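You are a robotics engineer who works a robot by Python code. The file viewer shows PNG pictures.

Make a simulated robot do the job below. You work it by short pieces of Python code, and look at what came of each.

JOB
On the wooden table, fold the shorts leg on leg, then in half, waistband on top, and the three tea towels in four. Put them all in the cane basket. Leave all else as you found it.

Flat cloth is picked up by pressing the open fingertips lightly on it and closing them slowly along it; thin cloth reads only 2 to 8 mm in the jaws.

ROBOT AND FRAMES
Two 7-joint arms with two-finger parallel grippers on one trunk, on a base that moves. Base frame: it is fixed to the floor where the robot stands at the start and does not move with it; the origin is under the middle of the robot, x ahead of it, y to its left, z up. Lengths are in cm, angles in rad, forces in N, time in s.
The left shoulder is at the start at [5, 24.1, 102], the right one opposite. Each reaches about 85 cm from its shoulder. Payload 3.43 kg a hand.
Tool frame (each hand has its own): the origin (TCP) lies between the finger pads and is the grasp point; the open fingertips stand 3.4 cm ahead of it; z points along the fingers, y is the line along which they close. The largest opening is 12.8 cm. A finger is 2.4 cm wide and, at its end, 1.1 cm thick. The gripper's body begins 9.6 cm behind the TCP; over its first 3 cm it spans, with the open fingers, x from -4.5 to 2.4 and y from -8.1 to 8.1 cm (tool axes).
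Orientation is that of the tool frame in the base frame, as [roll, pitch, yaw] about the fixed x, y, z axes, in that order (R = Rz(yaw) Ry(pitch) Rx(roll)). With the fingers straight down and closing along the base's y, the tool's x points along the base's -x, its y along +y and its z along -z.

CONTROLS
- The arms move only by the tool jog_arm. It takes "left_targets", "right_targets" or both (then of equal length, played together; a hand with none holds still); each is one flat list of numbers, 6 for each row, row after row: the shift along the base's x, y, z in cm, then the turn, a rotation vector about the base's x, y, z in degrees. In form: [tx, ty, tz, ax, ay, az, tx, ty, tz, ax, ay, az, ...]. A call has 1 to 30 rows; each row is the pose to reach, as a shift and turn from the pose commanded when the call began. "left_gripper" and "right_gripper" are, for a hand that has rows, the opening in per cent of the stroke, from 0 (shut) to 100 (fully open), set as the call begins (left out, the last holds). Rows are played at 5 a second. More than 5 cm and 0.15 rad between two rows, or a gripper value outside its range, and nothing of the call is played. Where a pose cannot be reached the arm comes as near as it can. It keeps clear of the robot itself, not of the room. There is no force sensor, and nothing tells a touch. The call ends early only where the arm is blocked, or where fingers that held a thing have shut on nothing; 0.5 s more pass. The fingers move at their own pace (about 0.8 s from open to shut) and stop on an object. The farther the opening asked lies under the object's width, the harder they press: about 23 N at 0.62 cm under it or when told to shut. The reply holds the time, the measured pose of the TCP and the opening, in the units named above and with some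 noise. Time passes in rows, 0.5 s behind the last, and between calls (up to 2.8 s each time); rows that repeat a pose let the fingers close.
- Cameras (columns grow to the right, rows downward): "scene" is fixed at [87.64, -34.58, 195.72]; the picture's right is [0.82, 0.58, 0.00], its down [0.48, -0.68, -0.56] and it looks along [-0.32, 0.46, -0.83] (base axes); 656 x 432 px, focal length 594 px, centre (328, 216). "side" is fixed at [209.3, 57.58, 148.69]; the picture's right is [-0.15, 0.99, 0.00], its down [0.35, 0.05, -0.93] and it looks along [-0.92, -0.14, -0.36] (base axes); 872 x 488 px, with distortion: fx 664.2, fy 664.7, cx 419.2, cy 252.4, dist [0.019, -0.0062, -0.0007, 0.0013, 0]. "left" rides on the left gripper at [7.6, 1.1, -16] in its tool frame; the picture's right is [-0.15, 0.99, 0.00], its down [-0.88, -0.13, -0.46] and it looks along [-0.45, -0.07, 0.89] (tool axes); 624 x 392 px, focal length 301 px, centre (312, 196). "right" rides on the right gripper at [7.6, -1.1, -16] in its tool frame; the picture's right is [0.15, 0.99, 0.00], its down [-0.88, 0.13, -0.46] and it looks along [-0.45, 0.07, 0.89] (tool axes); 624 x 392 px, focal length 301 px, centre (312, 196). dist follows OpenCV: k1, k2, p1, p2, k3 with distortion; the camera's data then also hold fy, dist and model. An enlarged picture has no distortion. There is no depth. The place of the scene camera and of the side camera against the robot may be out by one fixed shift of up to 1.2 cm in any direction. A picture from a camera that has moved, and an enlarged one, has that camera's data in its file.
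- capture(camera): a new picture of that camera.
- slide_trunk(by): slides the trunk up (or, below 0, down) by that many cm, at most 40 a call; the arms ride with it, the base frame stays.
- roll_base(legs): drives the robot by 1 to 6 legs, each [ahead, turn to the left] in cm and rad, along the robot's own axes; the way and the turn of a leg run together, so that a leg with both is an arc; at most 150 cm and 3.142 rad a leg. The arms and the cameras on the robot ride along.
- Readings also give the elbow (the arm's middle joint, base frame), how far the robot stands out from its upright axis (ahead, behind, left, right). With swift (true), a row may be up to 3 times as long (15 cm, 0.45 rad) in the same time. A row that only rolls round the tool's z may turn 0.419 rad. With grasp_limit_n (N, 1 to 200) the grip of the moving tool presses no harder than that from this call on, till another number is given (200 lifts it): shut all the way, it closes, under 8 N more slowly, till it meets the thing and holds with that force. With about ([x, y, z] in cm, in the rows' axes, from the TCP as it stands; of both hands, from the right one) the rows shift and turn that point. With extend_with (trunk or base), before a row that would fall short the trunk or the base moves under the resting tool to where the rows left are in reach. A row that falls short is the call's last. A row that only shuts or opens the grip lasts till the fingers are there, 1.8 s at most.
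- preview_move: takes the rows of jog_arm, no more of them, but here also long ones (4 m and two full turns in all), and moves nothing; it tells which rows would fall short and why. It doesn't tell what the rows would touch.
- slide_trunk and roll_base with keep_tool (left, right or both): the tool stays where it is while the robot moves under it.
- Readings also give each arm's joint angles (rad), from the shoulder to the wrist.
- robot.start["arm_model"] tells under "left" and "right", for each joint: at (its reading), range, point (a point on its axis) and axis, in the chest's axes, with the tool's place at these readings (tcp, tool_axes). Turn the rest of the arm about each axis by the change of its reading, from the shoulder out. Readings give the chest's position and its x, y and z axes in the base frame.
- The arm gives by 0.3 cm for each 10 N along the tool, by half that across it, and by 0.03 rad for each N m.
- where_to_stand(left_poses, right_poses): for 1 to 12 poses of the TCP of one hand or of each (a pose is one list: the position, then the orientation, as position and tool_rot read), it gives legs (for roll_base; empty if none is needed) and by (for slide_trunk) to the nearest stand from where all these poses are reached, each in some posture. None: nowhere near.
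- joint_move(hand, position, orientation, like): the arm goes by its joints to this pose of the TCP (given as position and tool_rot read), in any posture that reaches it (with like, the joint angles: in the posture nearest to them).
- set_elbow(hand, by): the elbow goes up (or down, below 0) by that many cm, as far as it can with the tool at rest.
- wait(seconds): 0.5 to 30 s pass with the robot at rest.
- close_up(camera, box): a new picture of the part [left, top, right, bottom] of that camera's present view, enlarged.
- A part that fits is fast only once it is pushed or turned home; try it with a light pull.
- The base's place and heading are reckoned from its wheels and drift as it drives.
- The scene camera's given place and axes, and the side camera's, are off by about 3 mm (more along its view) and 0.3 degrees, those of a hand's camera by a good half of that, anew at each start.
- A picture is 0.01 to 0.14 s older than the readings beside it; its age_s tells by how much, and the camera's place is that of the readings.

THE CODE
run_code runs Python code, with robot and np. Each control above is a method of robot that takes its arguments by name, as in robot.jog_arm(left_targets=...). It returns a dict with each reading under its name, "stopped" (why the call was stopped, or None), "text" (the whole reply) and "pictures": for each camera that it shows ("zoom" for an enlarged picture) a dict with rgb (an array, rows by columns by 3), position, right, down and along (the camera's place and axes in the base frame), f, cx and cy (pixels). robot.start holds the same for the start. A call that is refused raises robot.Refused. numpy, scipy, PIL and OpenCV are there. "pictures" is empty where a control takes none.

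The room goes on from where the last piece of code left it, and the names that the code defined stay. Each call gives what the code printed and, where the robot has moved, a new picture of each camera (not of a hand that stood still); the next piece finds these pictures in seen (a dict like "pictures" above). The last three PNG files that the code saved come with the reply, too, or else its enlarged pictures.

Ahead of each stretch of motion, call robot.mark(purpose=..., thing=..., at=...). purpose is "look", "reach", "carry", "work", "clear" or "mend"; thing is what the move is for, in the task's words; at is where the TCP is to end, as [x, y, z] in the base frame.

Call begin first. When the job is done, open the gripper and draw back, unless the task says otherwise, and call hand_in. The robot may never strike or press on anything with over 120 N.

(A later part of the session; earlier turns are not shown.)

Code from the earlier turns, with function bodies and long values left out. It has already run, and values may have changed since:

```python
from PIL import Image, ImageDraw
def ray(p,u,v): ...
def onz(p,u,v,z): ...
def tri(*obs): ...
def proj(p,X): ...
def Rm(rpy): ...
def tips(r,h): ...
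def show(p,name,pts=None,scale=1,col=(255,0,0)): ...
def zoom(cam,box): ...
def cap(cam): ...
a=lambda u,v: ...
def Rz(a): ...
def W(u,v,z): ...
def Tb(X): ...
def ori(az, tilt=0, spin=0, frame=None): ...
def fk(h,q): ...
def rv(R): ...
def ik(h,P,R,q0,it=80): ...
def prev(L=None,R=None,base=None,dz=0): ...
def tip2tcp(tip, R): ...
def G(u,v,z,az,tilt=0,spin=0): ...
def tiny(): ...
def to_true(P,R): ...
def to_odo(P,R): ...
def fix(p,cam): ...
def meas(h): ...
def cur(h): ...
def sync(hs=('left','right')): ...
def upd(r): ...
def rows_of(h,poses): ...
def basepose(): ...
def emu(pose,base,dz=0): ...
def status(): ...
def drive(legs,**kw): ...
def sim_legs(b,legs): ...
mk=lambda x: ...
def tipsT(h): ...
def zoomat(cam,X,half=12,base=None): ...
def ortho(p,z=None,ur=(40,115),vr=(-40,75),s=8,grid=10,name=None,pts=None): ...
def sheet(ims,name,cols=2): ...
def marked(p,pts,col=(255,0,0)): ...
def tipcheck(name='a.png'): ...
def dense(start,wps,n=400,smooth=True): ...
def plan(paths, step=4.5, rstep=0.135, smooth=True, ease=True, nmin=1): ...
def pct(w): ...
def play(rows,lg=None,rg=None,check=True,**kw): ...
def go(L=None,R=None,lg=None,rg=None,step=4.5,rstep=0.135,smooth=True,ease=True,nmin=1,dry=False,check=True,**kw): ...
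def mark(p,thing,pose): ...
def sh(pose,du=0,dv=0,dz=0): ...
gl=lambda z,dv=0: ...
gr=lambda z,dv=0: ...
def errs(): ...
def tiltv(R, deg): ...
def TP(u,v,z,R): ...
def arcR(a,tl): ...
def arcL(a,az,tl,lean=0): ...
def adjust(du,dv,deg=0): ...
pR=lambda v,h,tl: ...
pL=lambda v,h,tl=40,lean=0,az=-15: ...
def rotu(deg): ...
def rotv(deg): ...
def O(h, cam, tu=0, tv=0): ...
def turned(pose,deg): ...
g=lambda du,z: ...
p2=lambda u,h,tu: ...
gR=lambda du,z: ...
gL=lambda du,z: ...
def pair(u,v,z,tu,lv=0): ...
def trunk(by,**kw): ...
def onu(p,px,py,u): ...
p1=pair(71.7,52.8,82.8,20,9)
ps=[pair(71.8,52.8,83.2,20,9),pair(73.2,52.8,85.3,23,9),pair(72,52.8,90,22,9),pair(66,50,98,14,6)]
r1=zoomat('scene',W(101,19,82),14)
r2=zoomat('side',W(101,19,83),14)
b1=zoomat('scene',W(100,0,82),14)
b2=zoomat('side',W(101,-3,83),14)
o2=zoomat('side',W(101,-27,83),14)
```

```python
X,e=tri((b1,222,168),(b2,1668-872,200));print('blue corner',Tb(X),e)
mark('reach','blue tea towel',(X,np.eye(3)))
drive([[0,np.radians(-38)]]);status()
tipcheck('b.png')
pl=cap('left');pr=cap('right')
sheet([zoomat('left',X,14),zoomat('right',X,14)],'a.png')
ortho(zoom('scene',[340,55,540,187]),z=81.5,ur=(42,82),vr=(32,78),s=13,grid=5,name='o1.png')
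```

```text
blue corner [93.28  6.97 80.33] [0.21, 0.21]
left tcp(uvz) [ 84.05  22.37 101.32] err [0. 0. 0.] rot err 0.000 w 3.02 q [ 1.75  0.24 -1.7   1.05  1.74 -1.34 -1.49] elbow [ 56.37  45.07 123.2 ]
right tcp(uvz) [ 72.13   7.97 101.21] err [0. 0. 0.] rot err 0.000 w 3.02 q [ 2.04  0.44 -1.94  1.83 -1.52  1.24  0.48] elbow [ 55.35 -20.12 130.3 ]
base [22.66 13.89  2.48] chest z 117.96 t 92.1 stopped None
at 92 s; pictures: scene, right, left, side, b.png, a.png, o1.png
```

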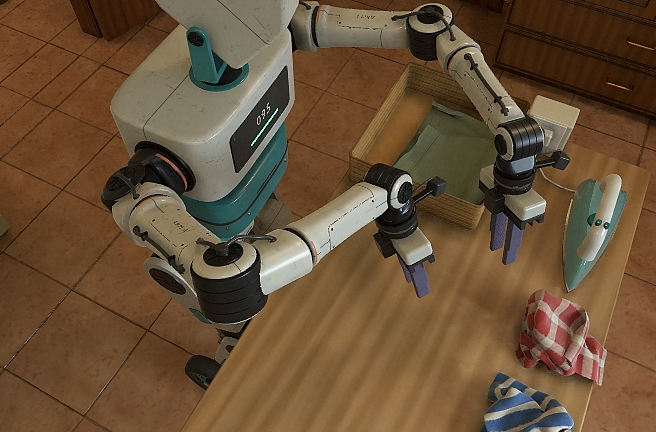

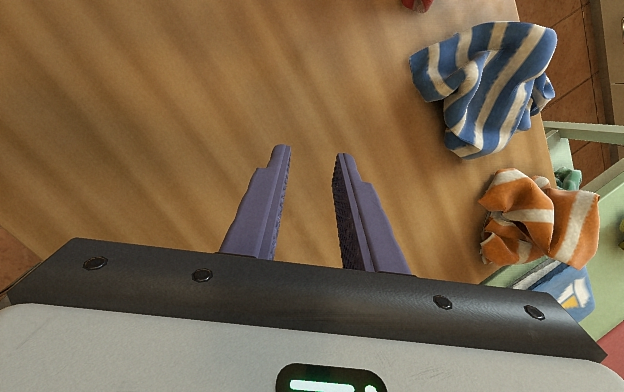

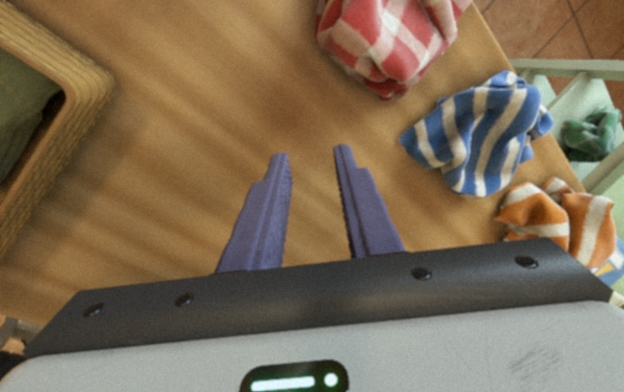

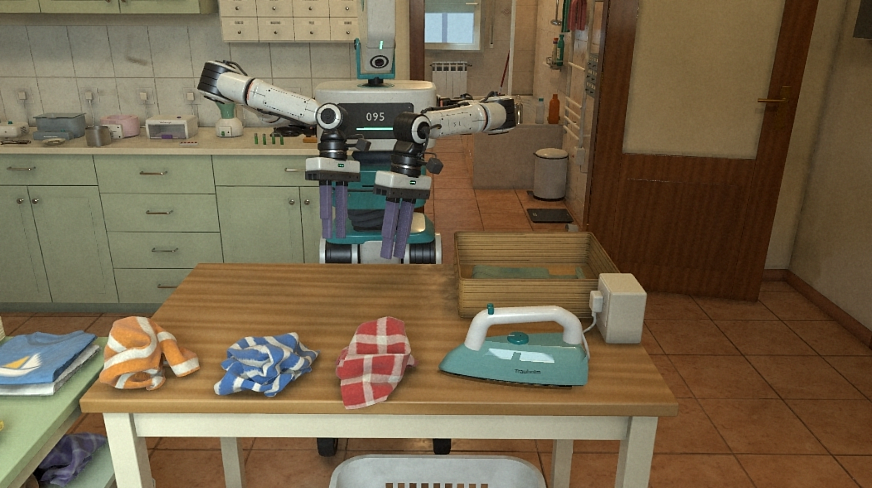

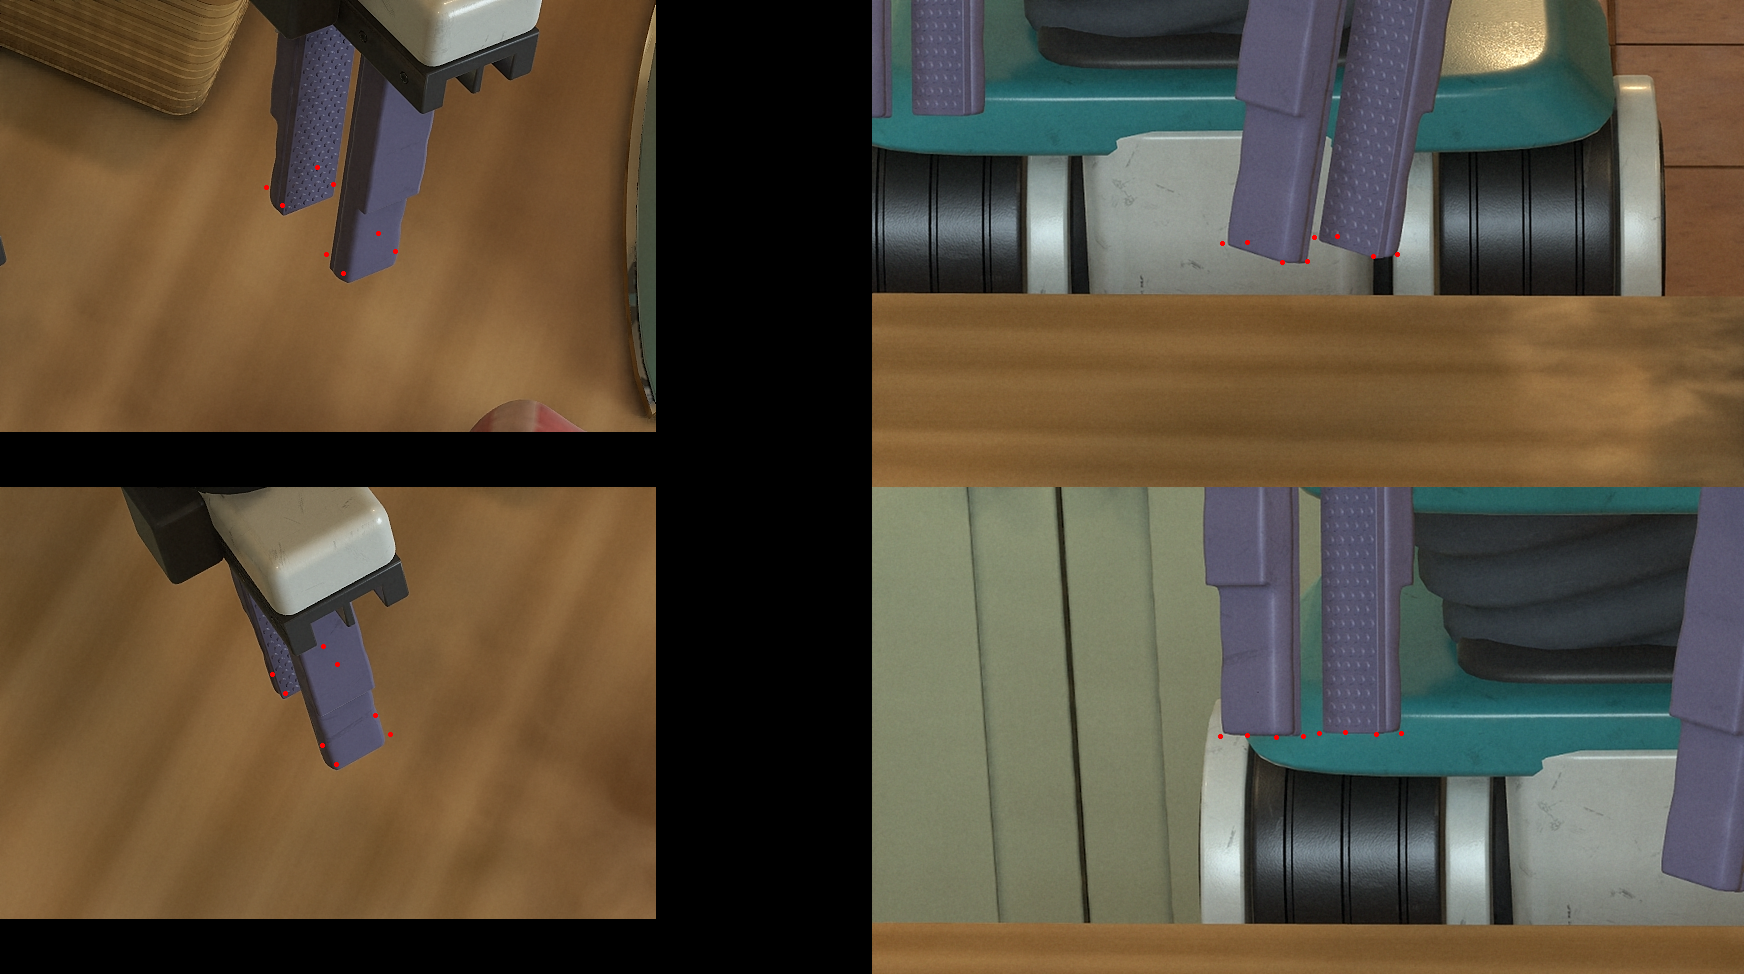

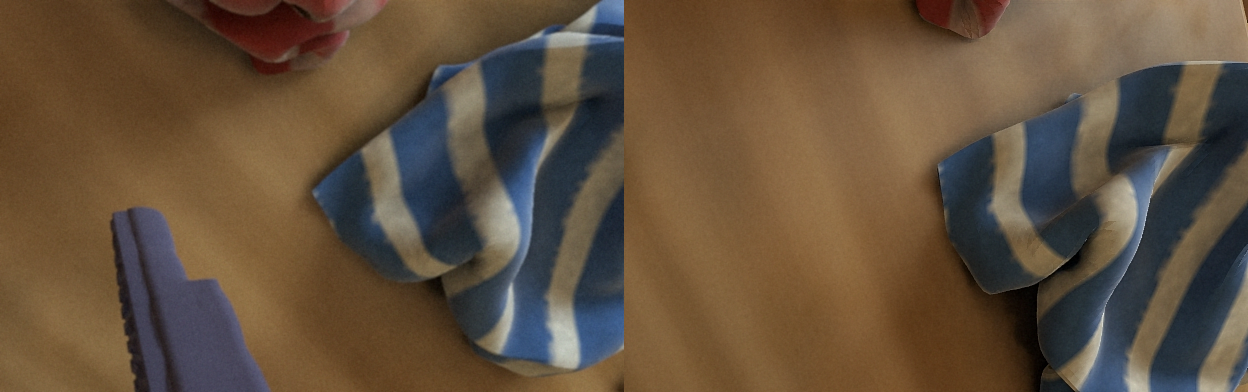

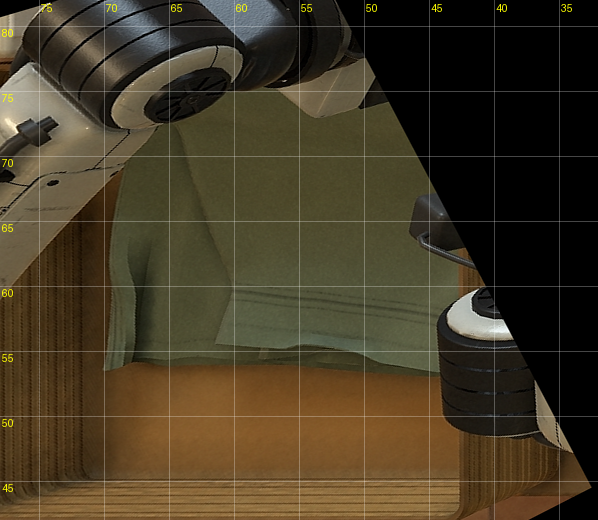

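```python
zl=zoomat('left',X,14);zr=zoomat('right',X,14)
for nm,a,b in (('tip',(313,191),(314,166)),('stripe1 on edge1',(375,137),(386,125)),('stripe2 on edge1',(462,72),(476,85)),('kink edge2',(385,278),(367,293)),('stripe1 end',(432,275),(421,277)),('hump',(503,240),(497,205))):
    P,e=tri((zl,*a),(zr,*b));print(nm,Tb(P),e)
sheet([ortho(zr,z=80.6,ur=(86,106),vr=(-6,14),s=28,grid=2),ortho(zl,z=80.6,ur=(86,106),vr=(-6,14),s=28,grid=2),ortho(b1,z=80.6,ur=(86,106),vr=(-6,14),s=28,grid=2)],'o1.png',cols=3)
```

```text
tip [93.4  7.4 80.6] [0.05, 0.05]
stripe1 on edge1 [96.68  7.39 81.42] [0.01, 0.01]
stripe2 on edge1 [100.78   6.89  82.16] [0.04, 0.04]
kink edge2 [93.1   1.41 81.19] [0.17, 0.17]
stripe1 end [94.22  1.53 83.61] [0.18, 0.18]
hump [96.13  3.42 87.08] [0.12, 0.12]
at 92 s; pictures: o1.png
```

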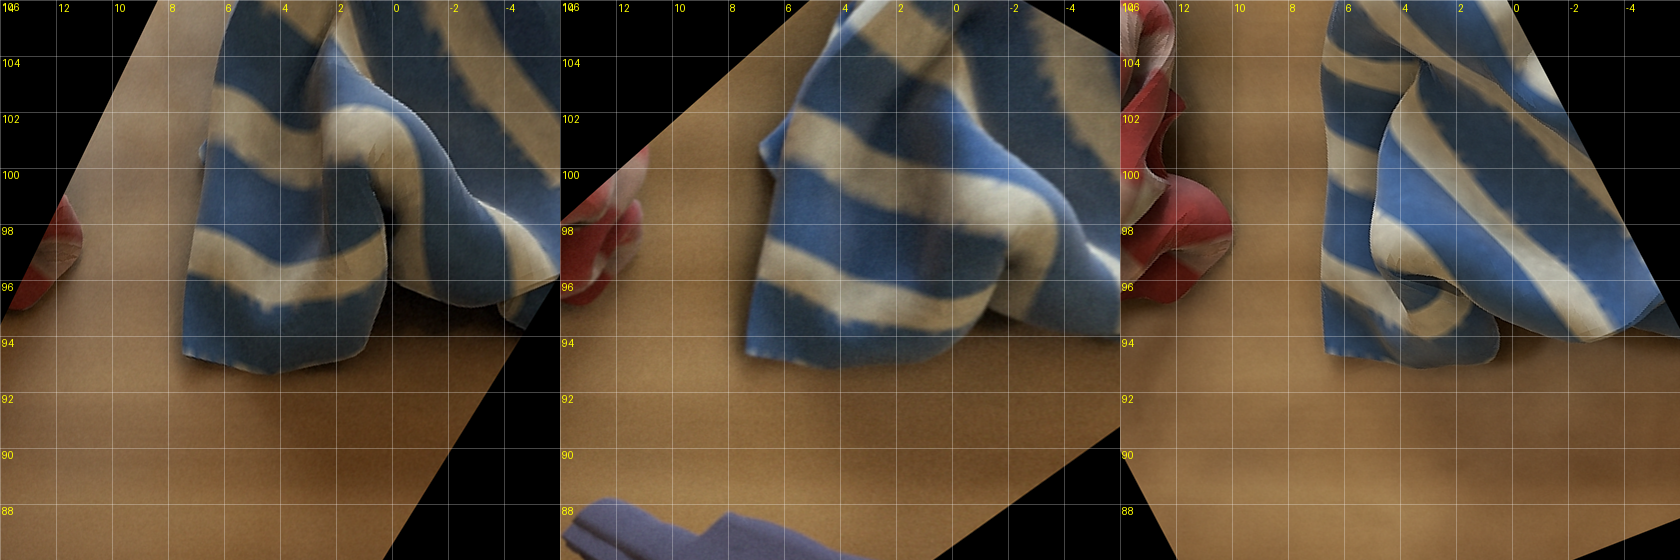

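```python
ZT=79.9
gb=lambda dv,z,back=0:G(95.0-back*0.643,6.1+dv,z+back*0.766,0,40,0)
Lw=TP(68,34,103,ori(-85,65,180))
L=[TP(76,30,101,ori(-100,40,180)),Lw];R=[G(83,6.5,91,15,28,0),gb(0,ZT,5)]
print(go(L,R,dry=True))
mark('reach','blue tea towel',gb(0,ZT))
go(L,R,lg=7,rg=4.6)
pr=zoom('right',[160,20,460,208]);T=np.array([W(93.4,7.4,80.6),W(94.1,3.8,80),W(94.1,8.4,80)])
sheet([marked(pr,T),marked(zoomat('side',W(94,5,84),10),T)],'a.png')
```

```text
(12, 'every row is in reach')
at 96 s; pictures: scene, right, left, side, a.png
```

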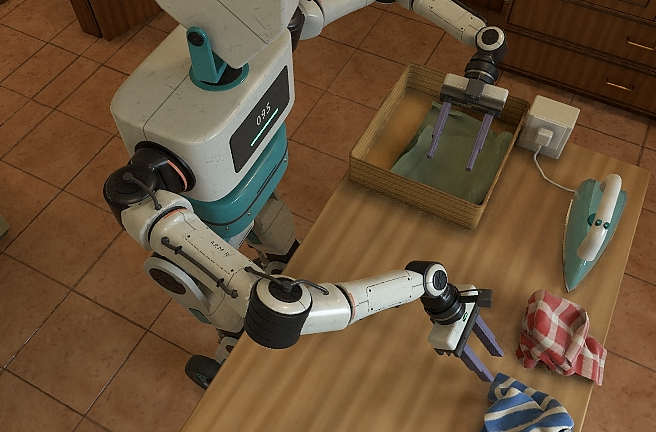

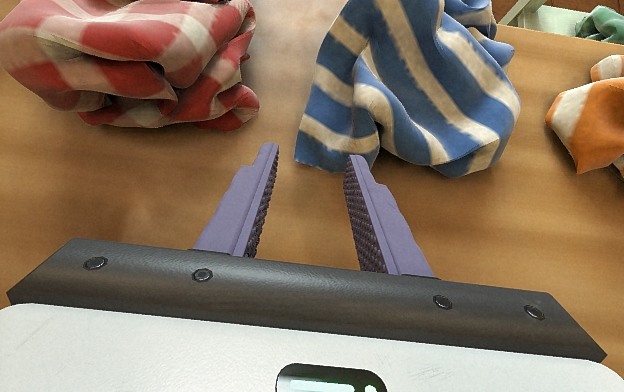

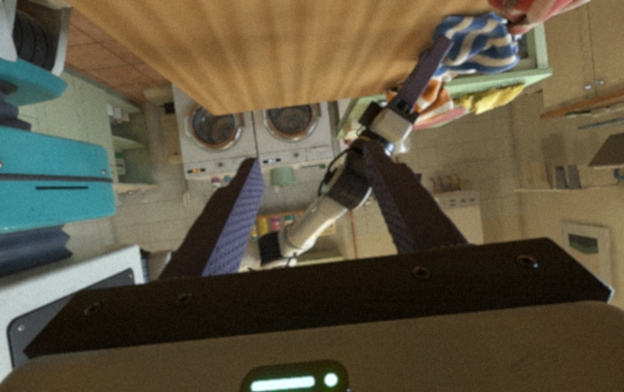

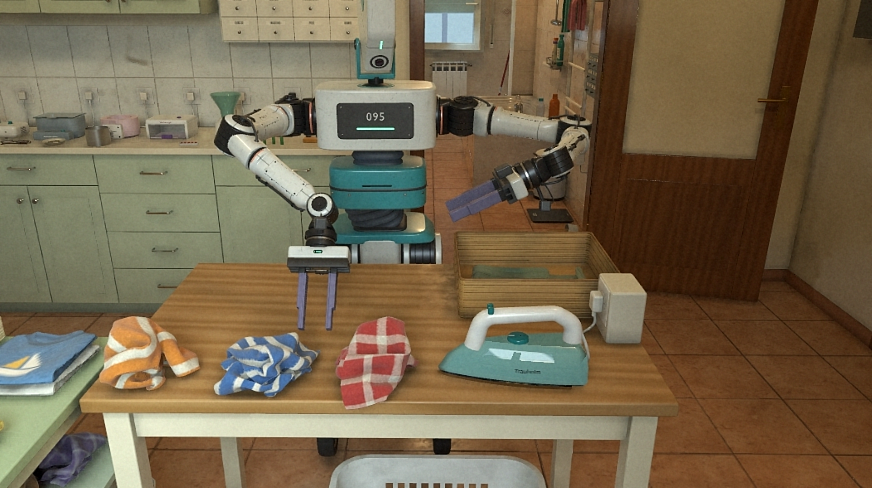

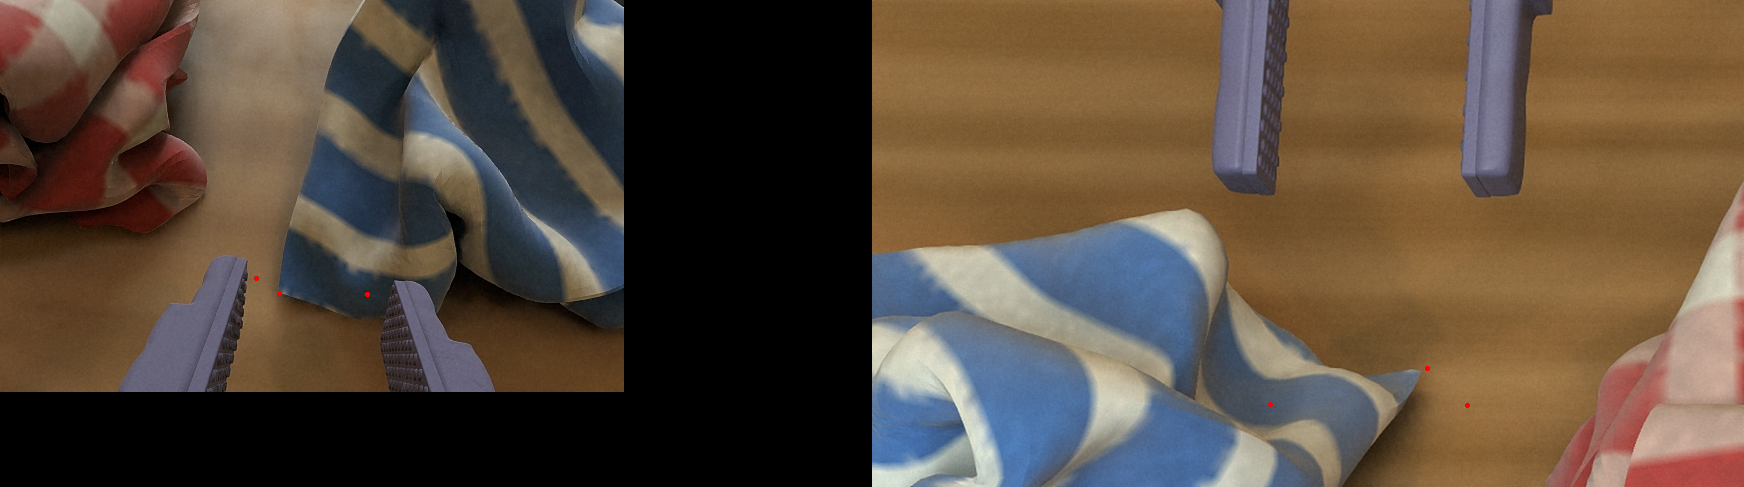

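```python
gb=lambda dv,z,back=0:G(95.5-back*0.643,6.1+dv,z+back*0.766,0,40,0)
def safe(f,*a,**k):
    try: return f(*a,**k)
    except RuntimeError as e:
        if 'held thing left' in str(e): print('(note)',e);return None
        raise
go(R=[gb(0,79.8)],nmin=2);print(errs())
ims=[]
mark('work','blue tea towel',gb(-1.2,79.8))
for w,dv in((2.4,-0.7),(0,-1.3)):
    safe(go,R=[gb(dv,79.8)],rg=w,nmin=2);print(w,errs())
    ims+= [zoomat('side',W(94,5,83),9),zoom('right',[180,50,450,220])]
sheet(ims,'a.png')
```

```text
{'left': (array([-0.06, -0.02, -0.04]), 0.002, 7.02), 'right': (array([-0.03, -0.03,  0.3 ]), 0.005, 4.6)}
2.4 {'left': (array([-0.03, -0.02, -0.06]), 0.003, 7.02), 'right': (array([0.08, 0.09, 0.3 ]), 0.013, 2.41)}
0 {'left': (array([-0.08, -0.01, -0.04]), 0.003, 7.02), 'right': (array([0.12, 0.06, 0.31]), 0.008, 0.52)}
at 98 s; pictures: scene, right, side, a.png
```

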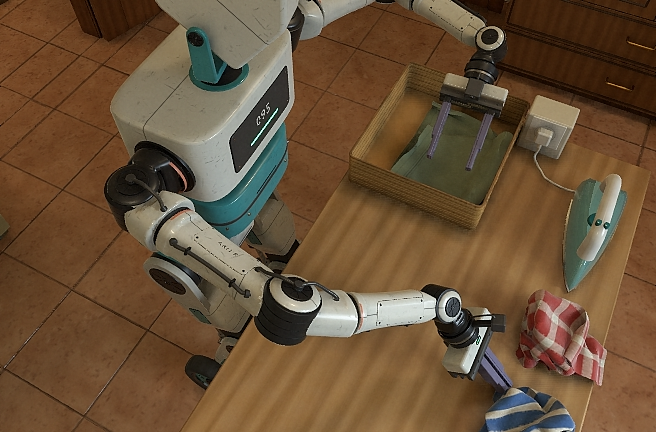

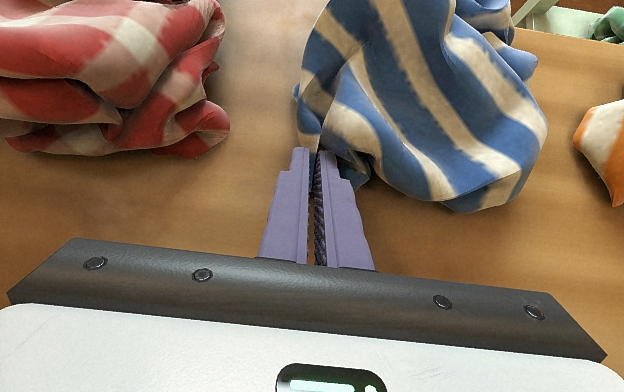

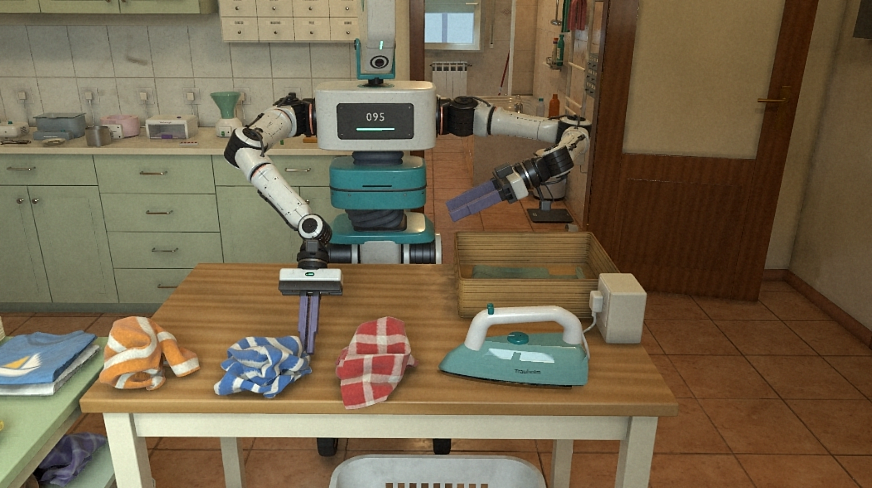

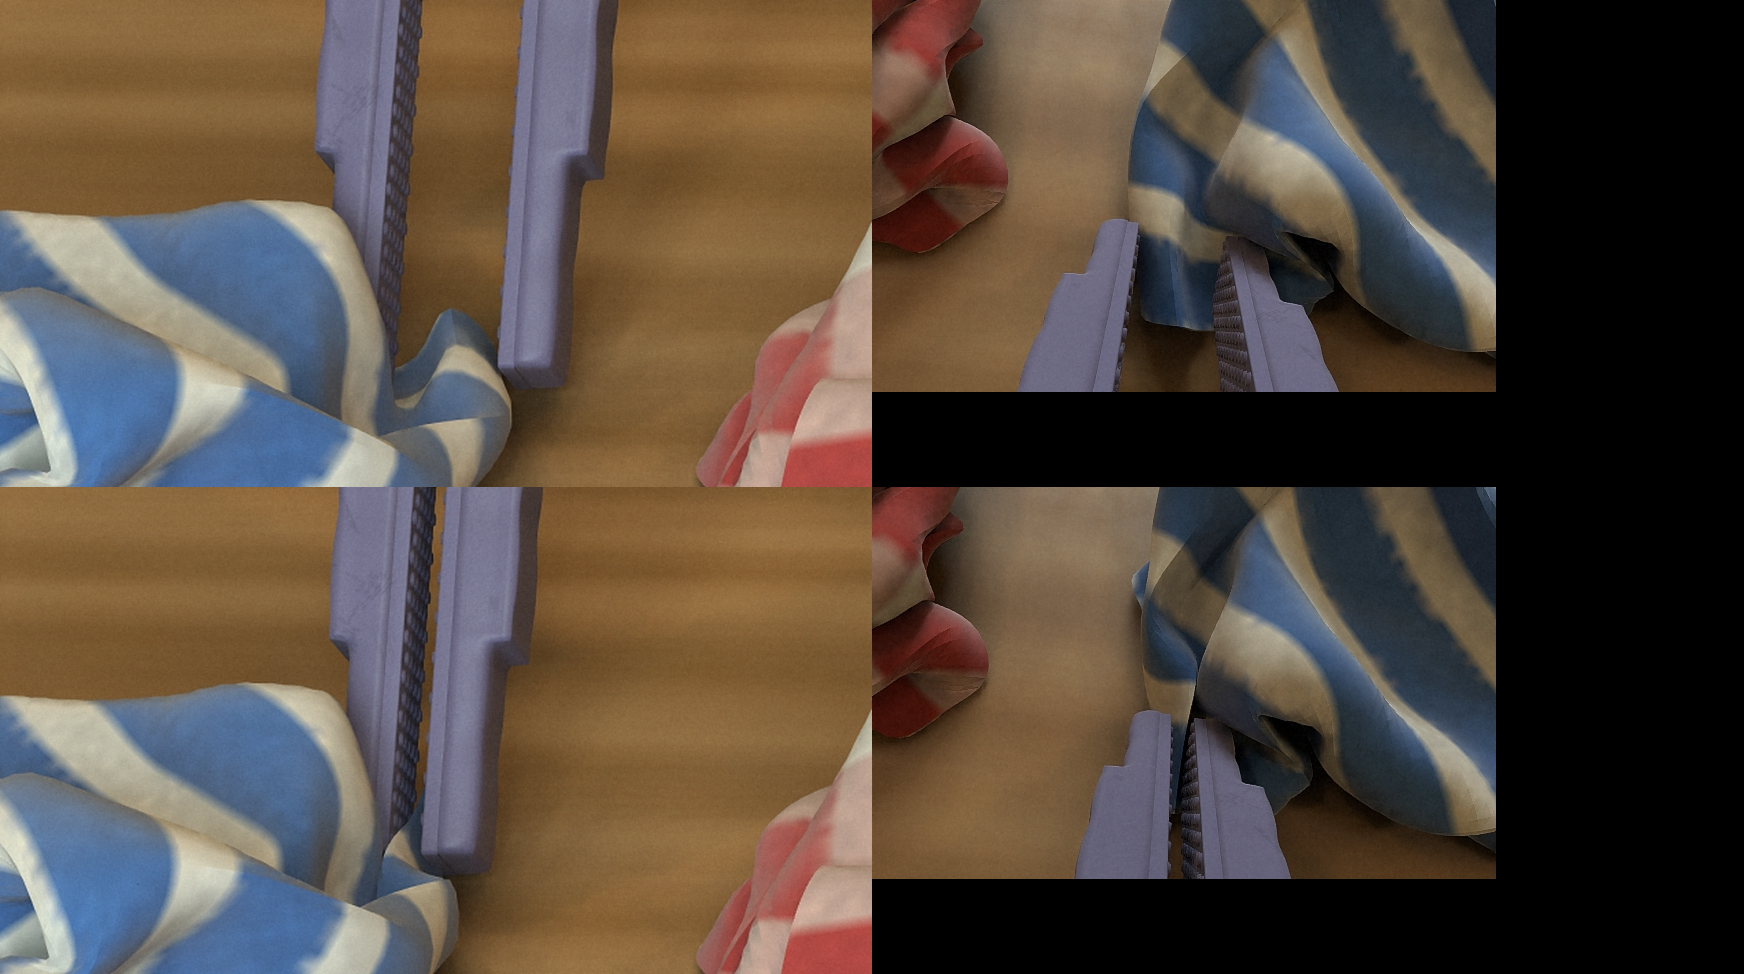

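```python
R=[TP(91,4.5,90,ori(5,42)),TP(80,3,110,ori(35,48)),TP(72,2,136,ori(70,55))]
print(go(R=R,dry=True))
mark('work','blue tea towel',R[-1])
go(R=R);status()
def look(X,half=34,name='a.png',cams=('side','scene')):
    ps=[zoomat(c,X,half) for c in cams];sheet(ps,name);return ps
s1,s2=look(W(72,2,108),52)
```

```text
(15, 'every row is in reach')
left tcp(uvz) [ 67.7   37.06 104.37] err [-0.04 -0.01 -0.07] rot err 0.004 w 7.02 q [ 1.29  1.22 -1.33  1.66  2.57 -1.15 -1.37] elbow [ 37.18  67.44 115.  ]
right tcp(uvz) [ 71.02  -0.58 137.99] err [-0.03  0.04  0.04] rot err 0.003 w 0.25 q [ 2.32  0.89 -1.54  1.37 -0.72  1.37 -0.42] elbow [ 45.33 -31.85 132.3 ]
base [22.66 13.9   2.48] chest z 117.96 t 101.8 stopped None
at 102 s; pictures: scene, right, side, a.png
```

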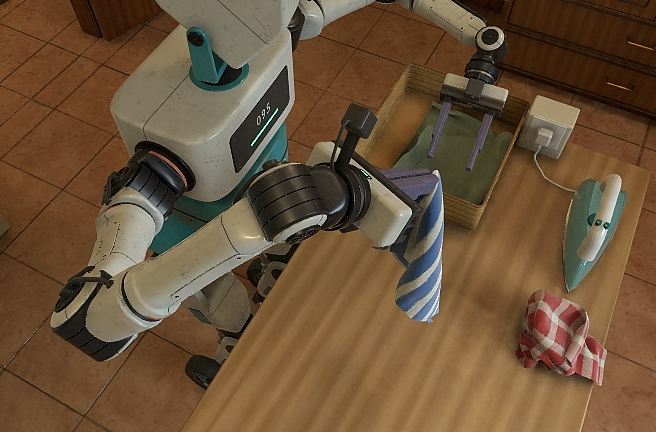

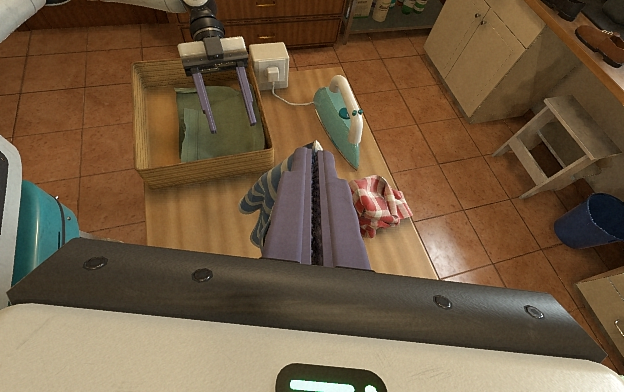

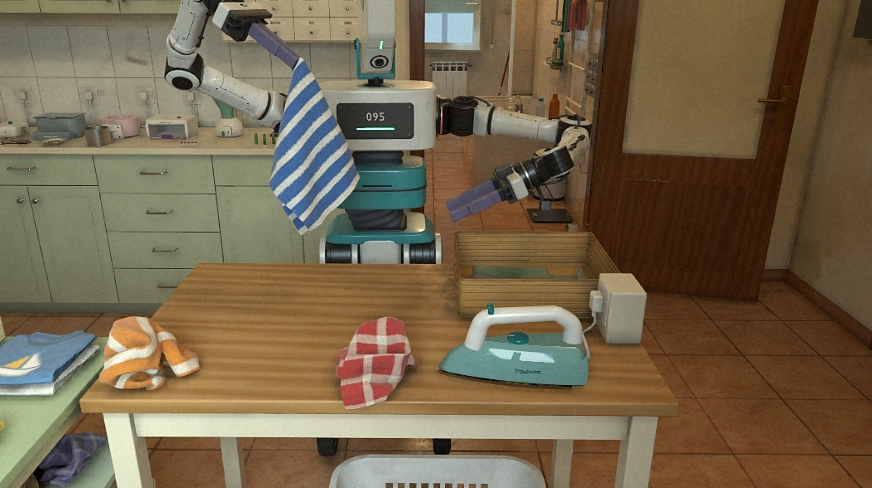

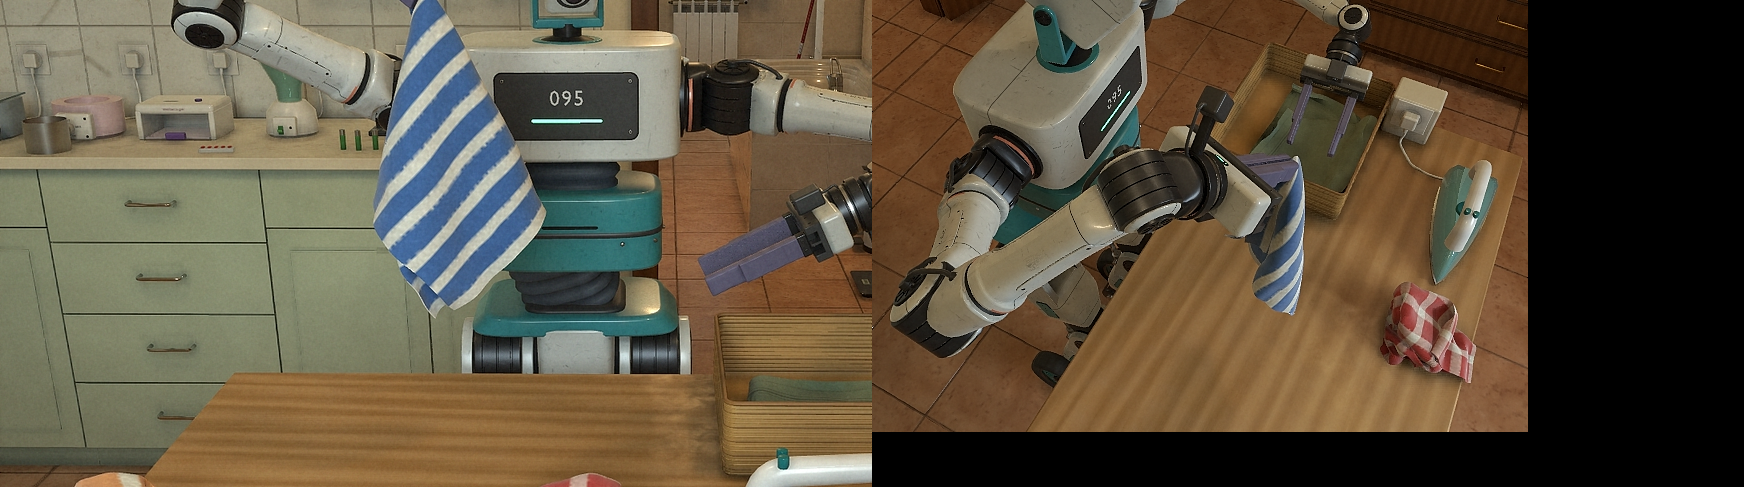

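```python
C=W(70,4,112)
s1=zoomat('side',C,36);s2=zoomat('scene',W(70,4,112),24);s3=cap('left');s4=zoom('right',[200,120,380,290])
sheet([s1,s2,s3,s4],'a.png')
```

```text
at 105 s; pictures: a.png
```

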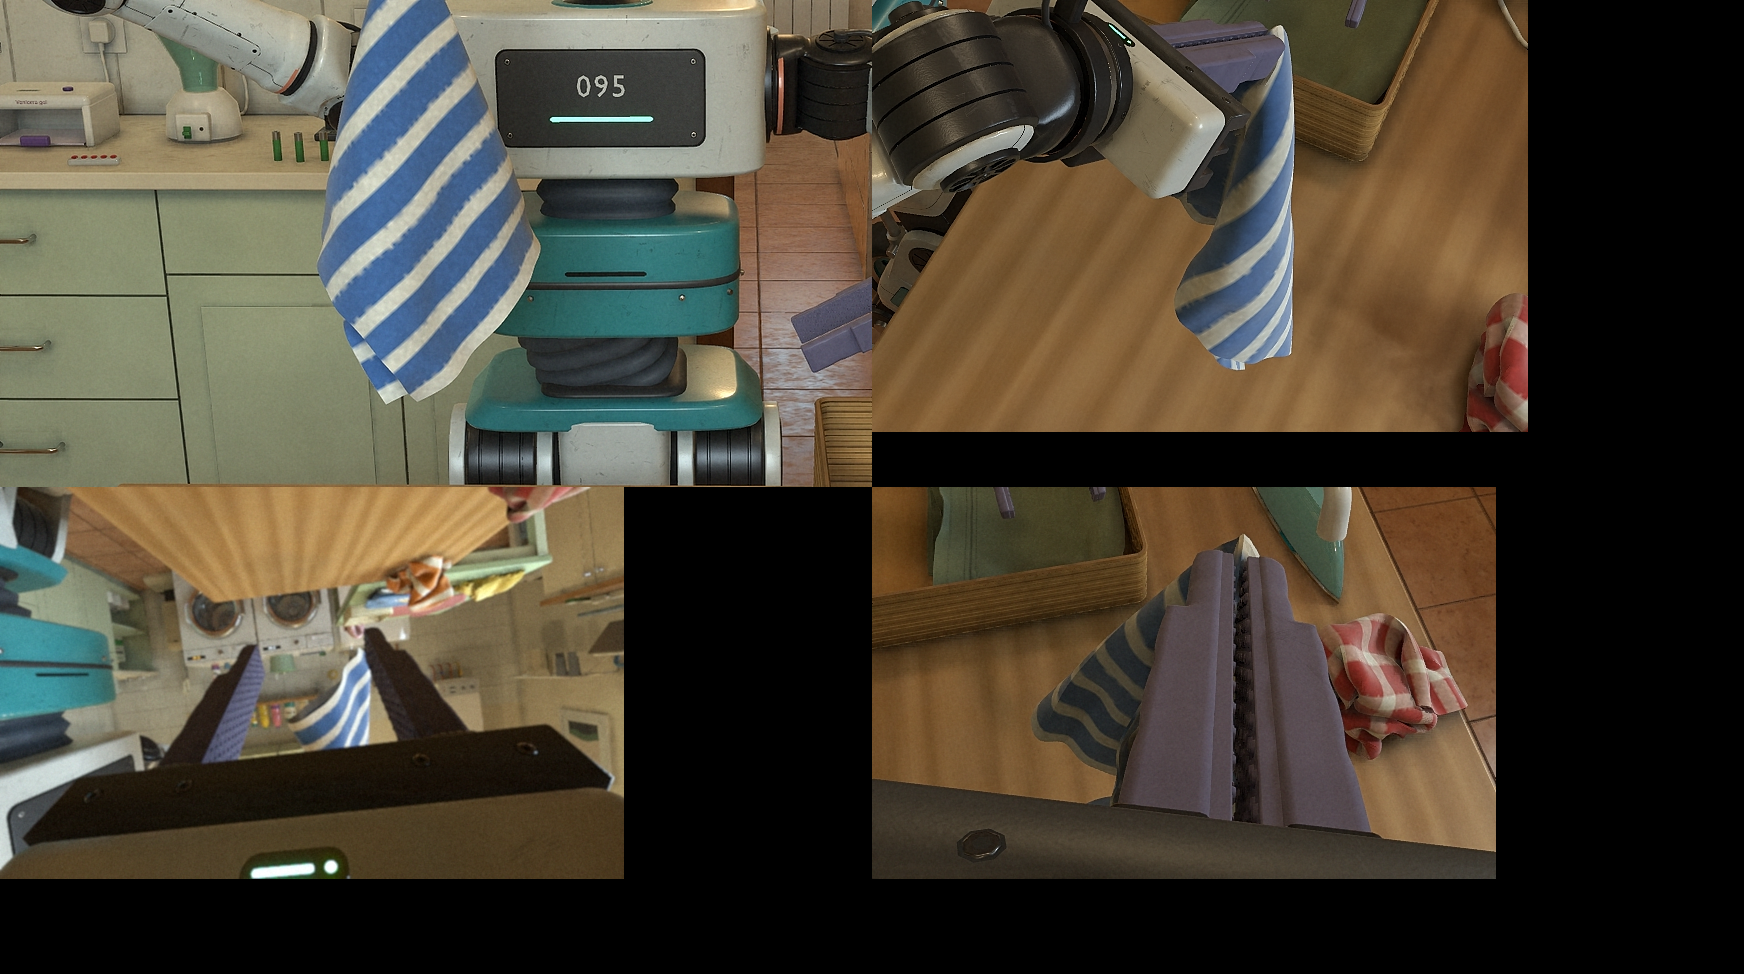

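```python
s1=zoom('side',[230,45,400,140]);s2=zoom('side',[230,145,400,240]);s3=zoom('left',[260,145,400,270]);s4=zoom('scene',[360,235,490,330])
sheet([s1,s3,s2,s4],'a.png')
s5=zoom('right',[230,130,330,270]);show(s5,'b.png',scale=1.5)
```

```text
at 106 s; pictures: a.png, b.png
```

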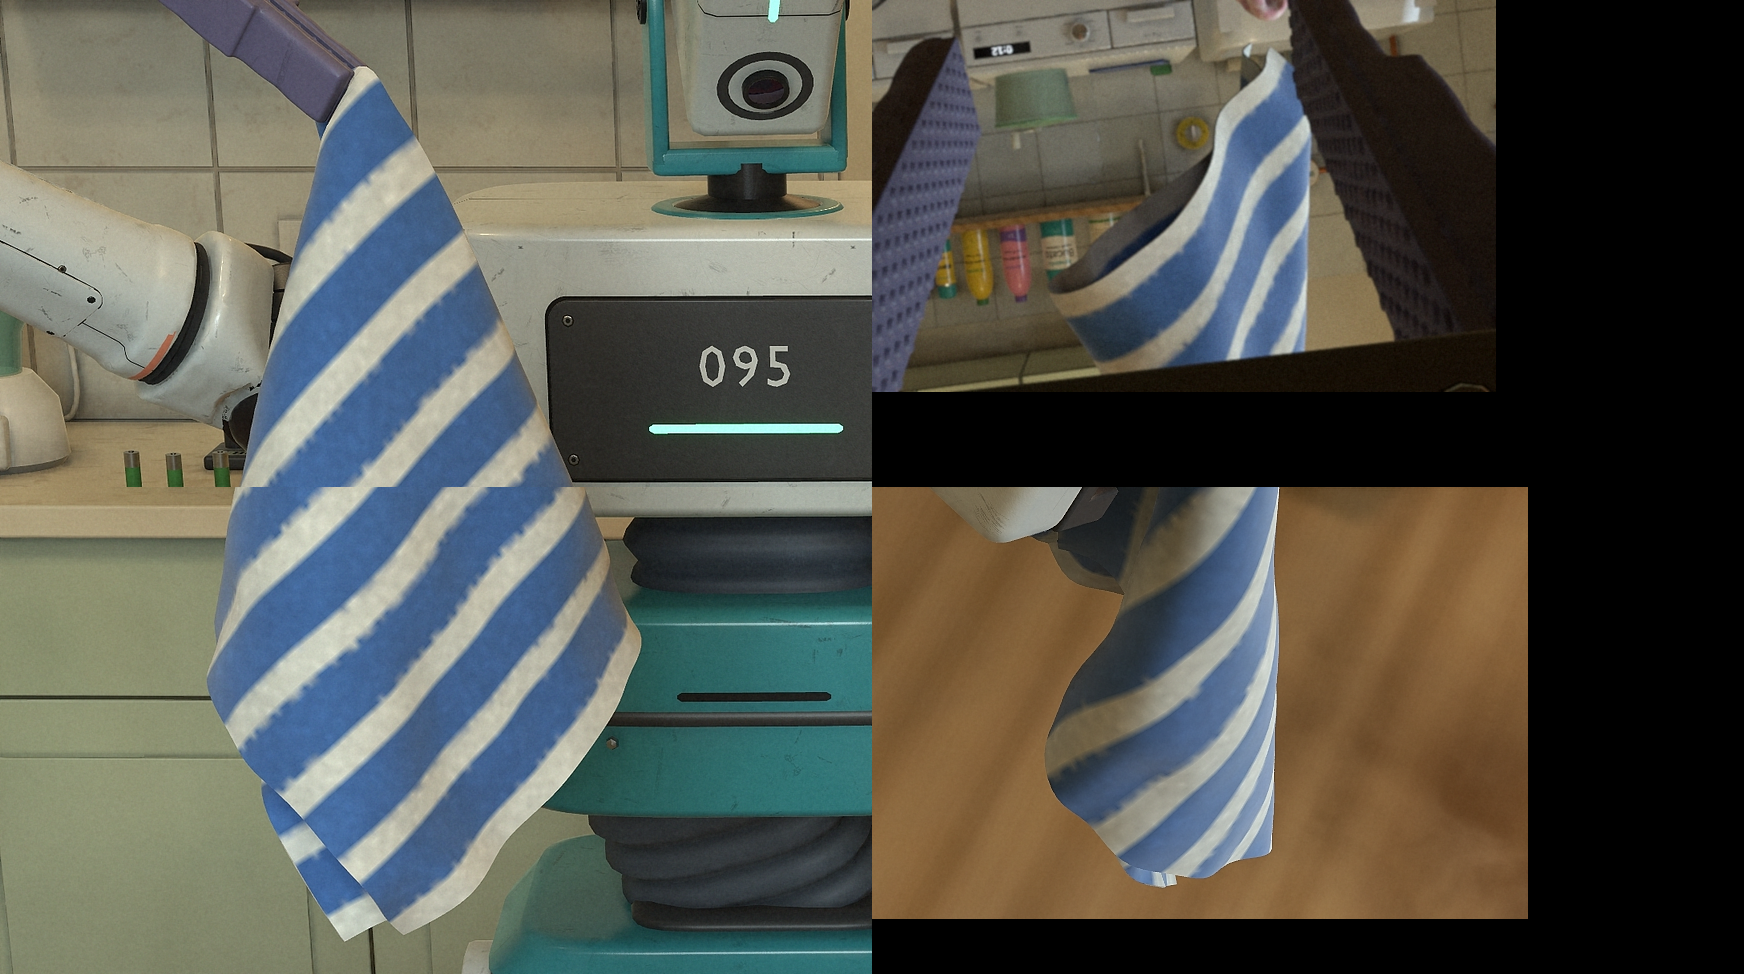

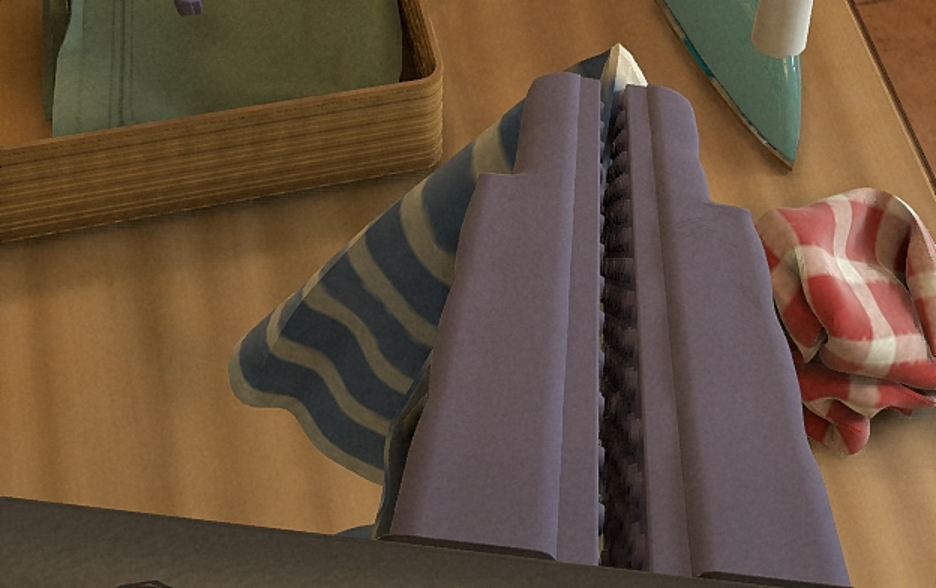

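```python
def curve3d(pa,A,pb,B):
    B=np.array(B,float);t=np.r_[0,np.cumsum(np.linalg.norm(np.diff(B,axis=0),axis=1))];tt=np.linspace(0,t[-1],300)
    Bd=np.stack([np.interp(tt,t,B[:,i]) for i in(0,1)],-1);out=[]
    for a in A:
        rs=[tri((pa,*a),(pb,*b)) for b in Bd];k=int(np.argmin([sum(r[1]) for r in rs]));out.append(np.r_[Tb(rs[k][0]),sum(rs[k][1])])
    return np.array(out)
Mtip=meas('right')[0]+3.4*meas('right')[1][:,2];print('grip',Tb(Mtip))
C1,e=tri((s2,405,448),(s3,400,48));print('front corner',Tb(C1),e,np.linalg.norm(C1-Mtip))
C2,e=tri((s2,345,453),(s3,376,44));print('rear corner',Tb(C2),e,np.linalg.norm(C2-Mtip))
c=curve3d(s3,[(400,48),(372,85),(350,118),(335,180),(305,228),(270,258),(225,283),(192,292)],s2,[(405,448),(470,402),(510,350),(570,290),(620,215),(640,160),(636,135)])
print(c,np.cumsum(np.linalg.norm(np.diff(c[:,:3],axis=0),axis=1)))
Ap,e=tri((s3,180,288),(s5,235/1.5,385/1.5));print('apex',Tb(Ap),e,np.linalg.norm(Ap-Mtip),proj(s2,Ap))
c2=curve3d(s3,[(185,278),(230,240),(280,200),(340,155)],s5,np.array([(232,375),(240,402),(285,410),(320,447),(380,482)])/1.5);print(c2)
```

```text
grip [ 71.98   2.04 136.05]
front corner [ 77.05   3.13 100.78] [0.01, 0.01] 35.643574673026464
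rear corner [ 76.21   0.35 100.21] [0.02, 0.02] 36.12207286085755
[[ 77.05   3.13 100.78   0.02]
 [ 74.81   6.08 102.68   0.02]
 [ 73.28   7.47 104.23   0.02]
 [ 71.85  10.29 107.04   0.02]
 [ 70.06  11.7  108.95   0.02]
 [ 68.27  12.18 110.04   0.02]
 [ 66.11  12.38 110.87   0.  ]
 [ 64.57  12.13 111.11   0.02]] [ 4.16  6.74 10.98 13.95 16.09 18.42 20.  ]
apex [ 63.92  10.23 111.15] [0.01, 0.01] 27.413643883782843 [596.97 138.31]
[[ 64.16   9.63 110.8    0.  ]
 [ 66.52   7.79 109.48   0.  ]
 [ 68.76   6.74 107.89   1.06]
 [ 70.39   7.67 105.86   4.24]]
at 106 s; pictures: none, as the robot has not moved
```

```python
R=[TP(75,-1,135,ori(25,52)),TP(76,-5,134,ori(-22,50))]
L=[TP(72,29,106,ori(-80,76,180)),TP(76,22,109,ori(-72,86,180))]
print(go(L,R,dry=True))
mark('reach','blue tea towel',L[-1])
go(L,R,lg=7.5,rstep=0.11);status()
```

```text
(14, 'every row is in reach')
left tcp(uvz) [ 74.95  25.22 109.24] err [-0.   -0.01  0.  ] rot err 0.006 w 7.51 q [ 0.93  0.92 -0.93  1.72  2.48 -0.7  -1.24] elbow [ 42.11  62.91 107.  ]
right tcp(uvz) [ 73.56  -4.02 136.22] err [-0.03  0.    0.03] rot err 0.003 w 0.23 q [ 2.68  0.5  -1.92  1.6  -1.49  1.65  1.33] elbow [ 42.43 -22.25 142.9 ]
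base [22.66 13.9   2.48] chest z 117.95 t 110.2 stopped None
at 110 s; pictures: scene, right, left, side
```

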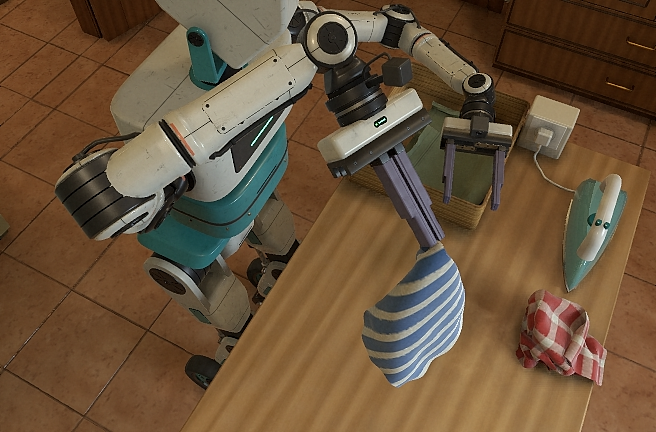

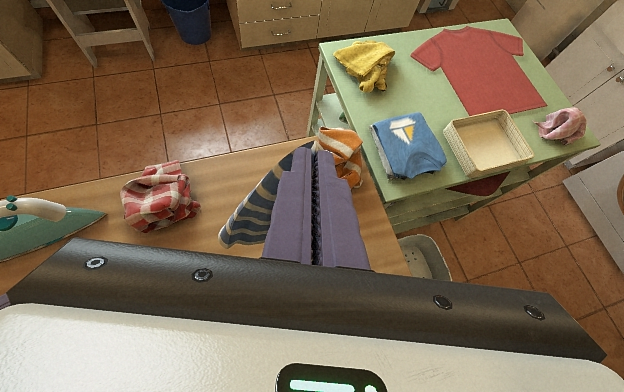

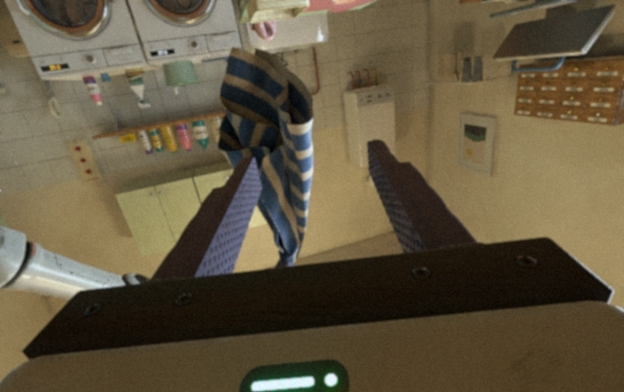

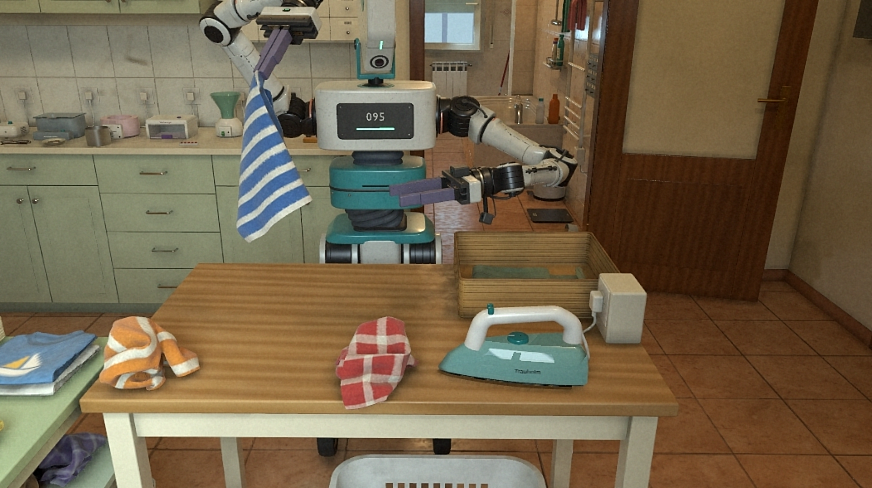

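```python
C=W(79,0,108)
s1=zoomat('side',C,24);s2=zoomat('scene',C,20);s3=zoom('left',[150,40,480,247]);s4=zoom('right',[200,100,440,251])
sheet([s1,s2,s3,s4],'a.png')
```

```text
at 111 s; pictures: a.png
```

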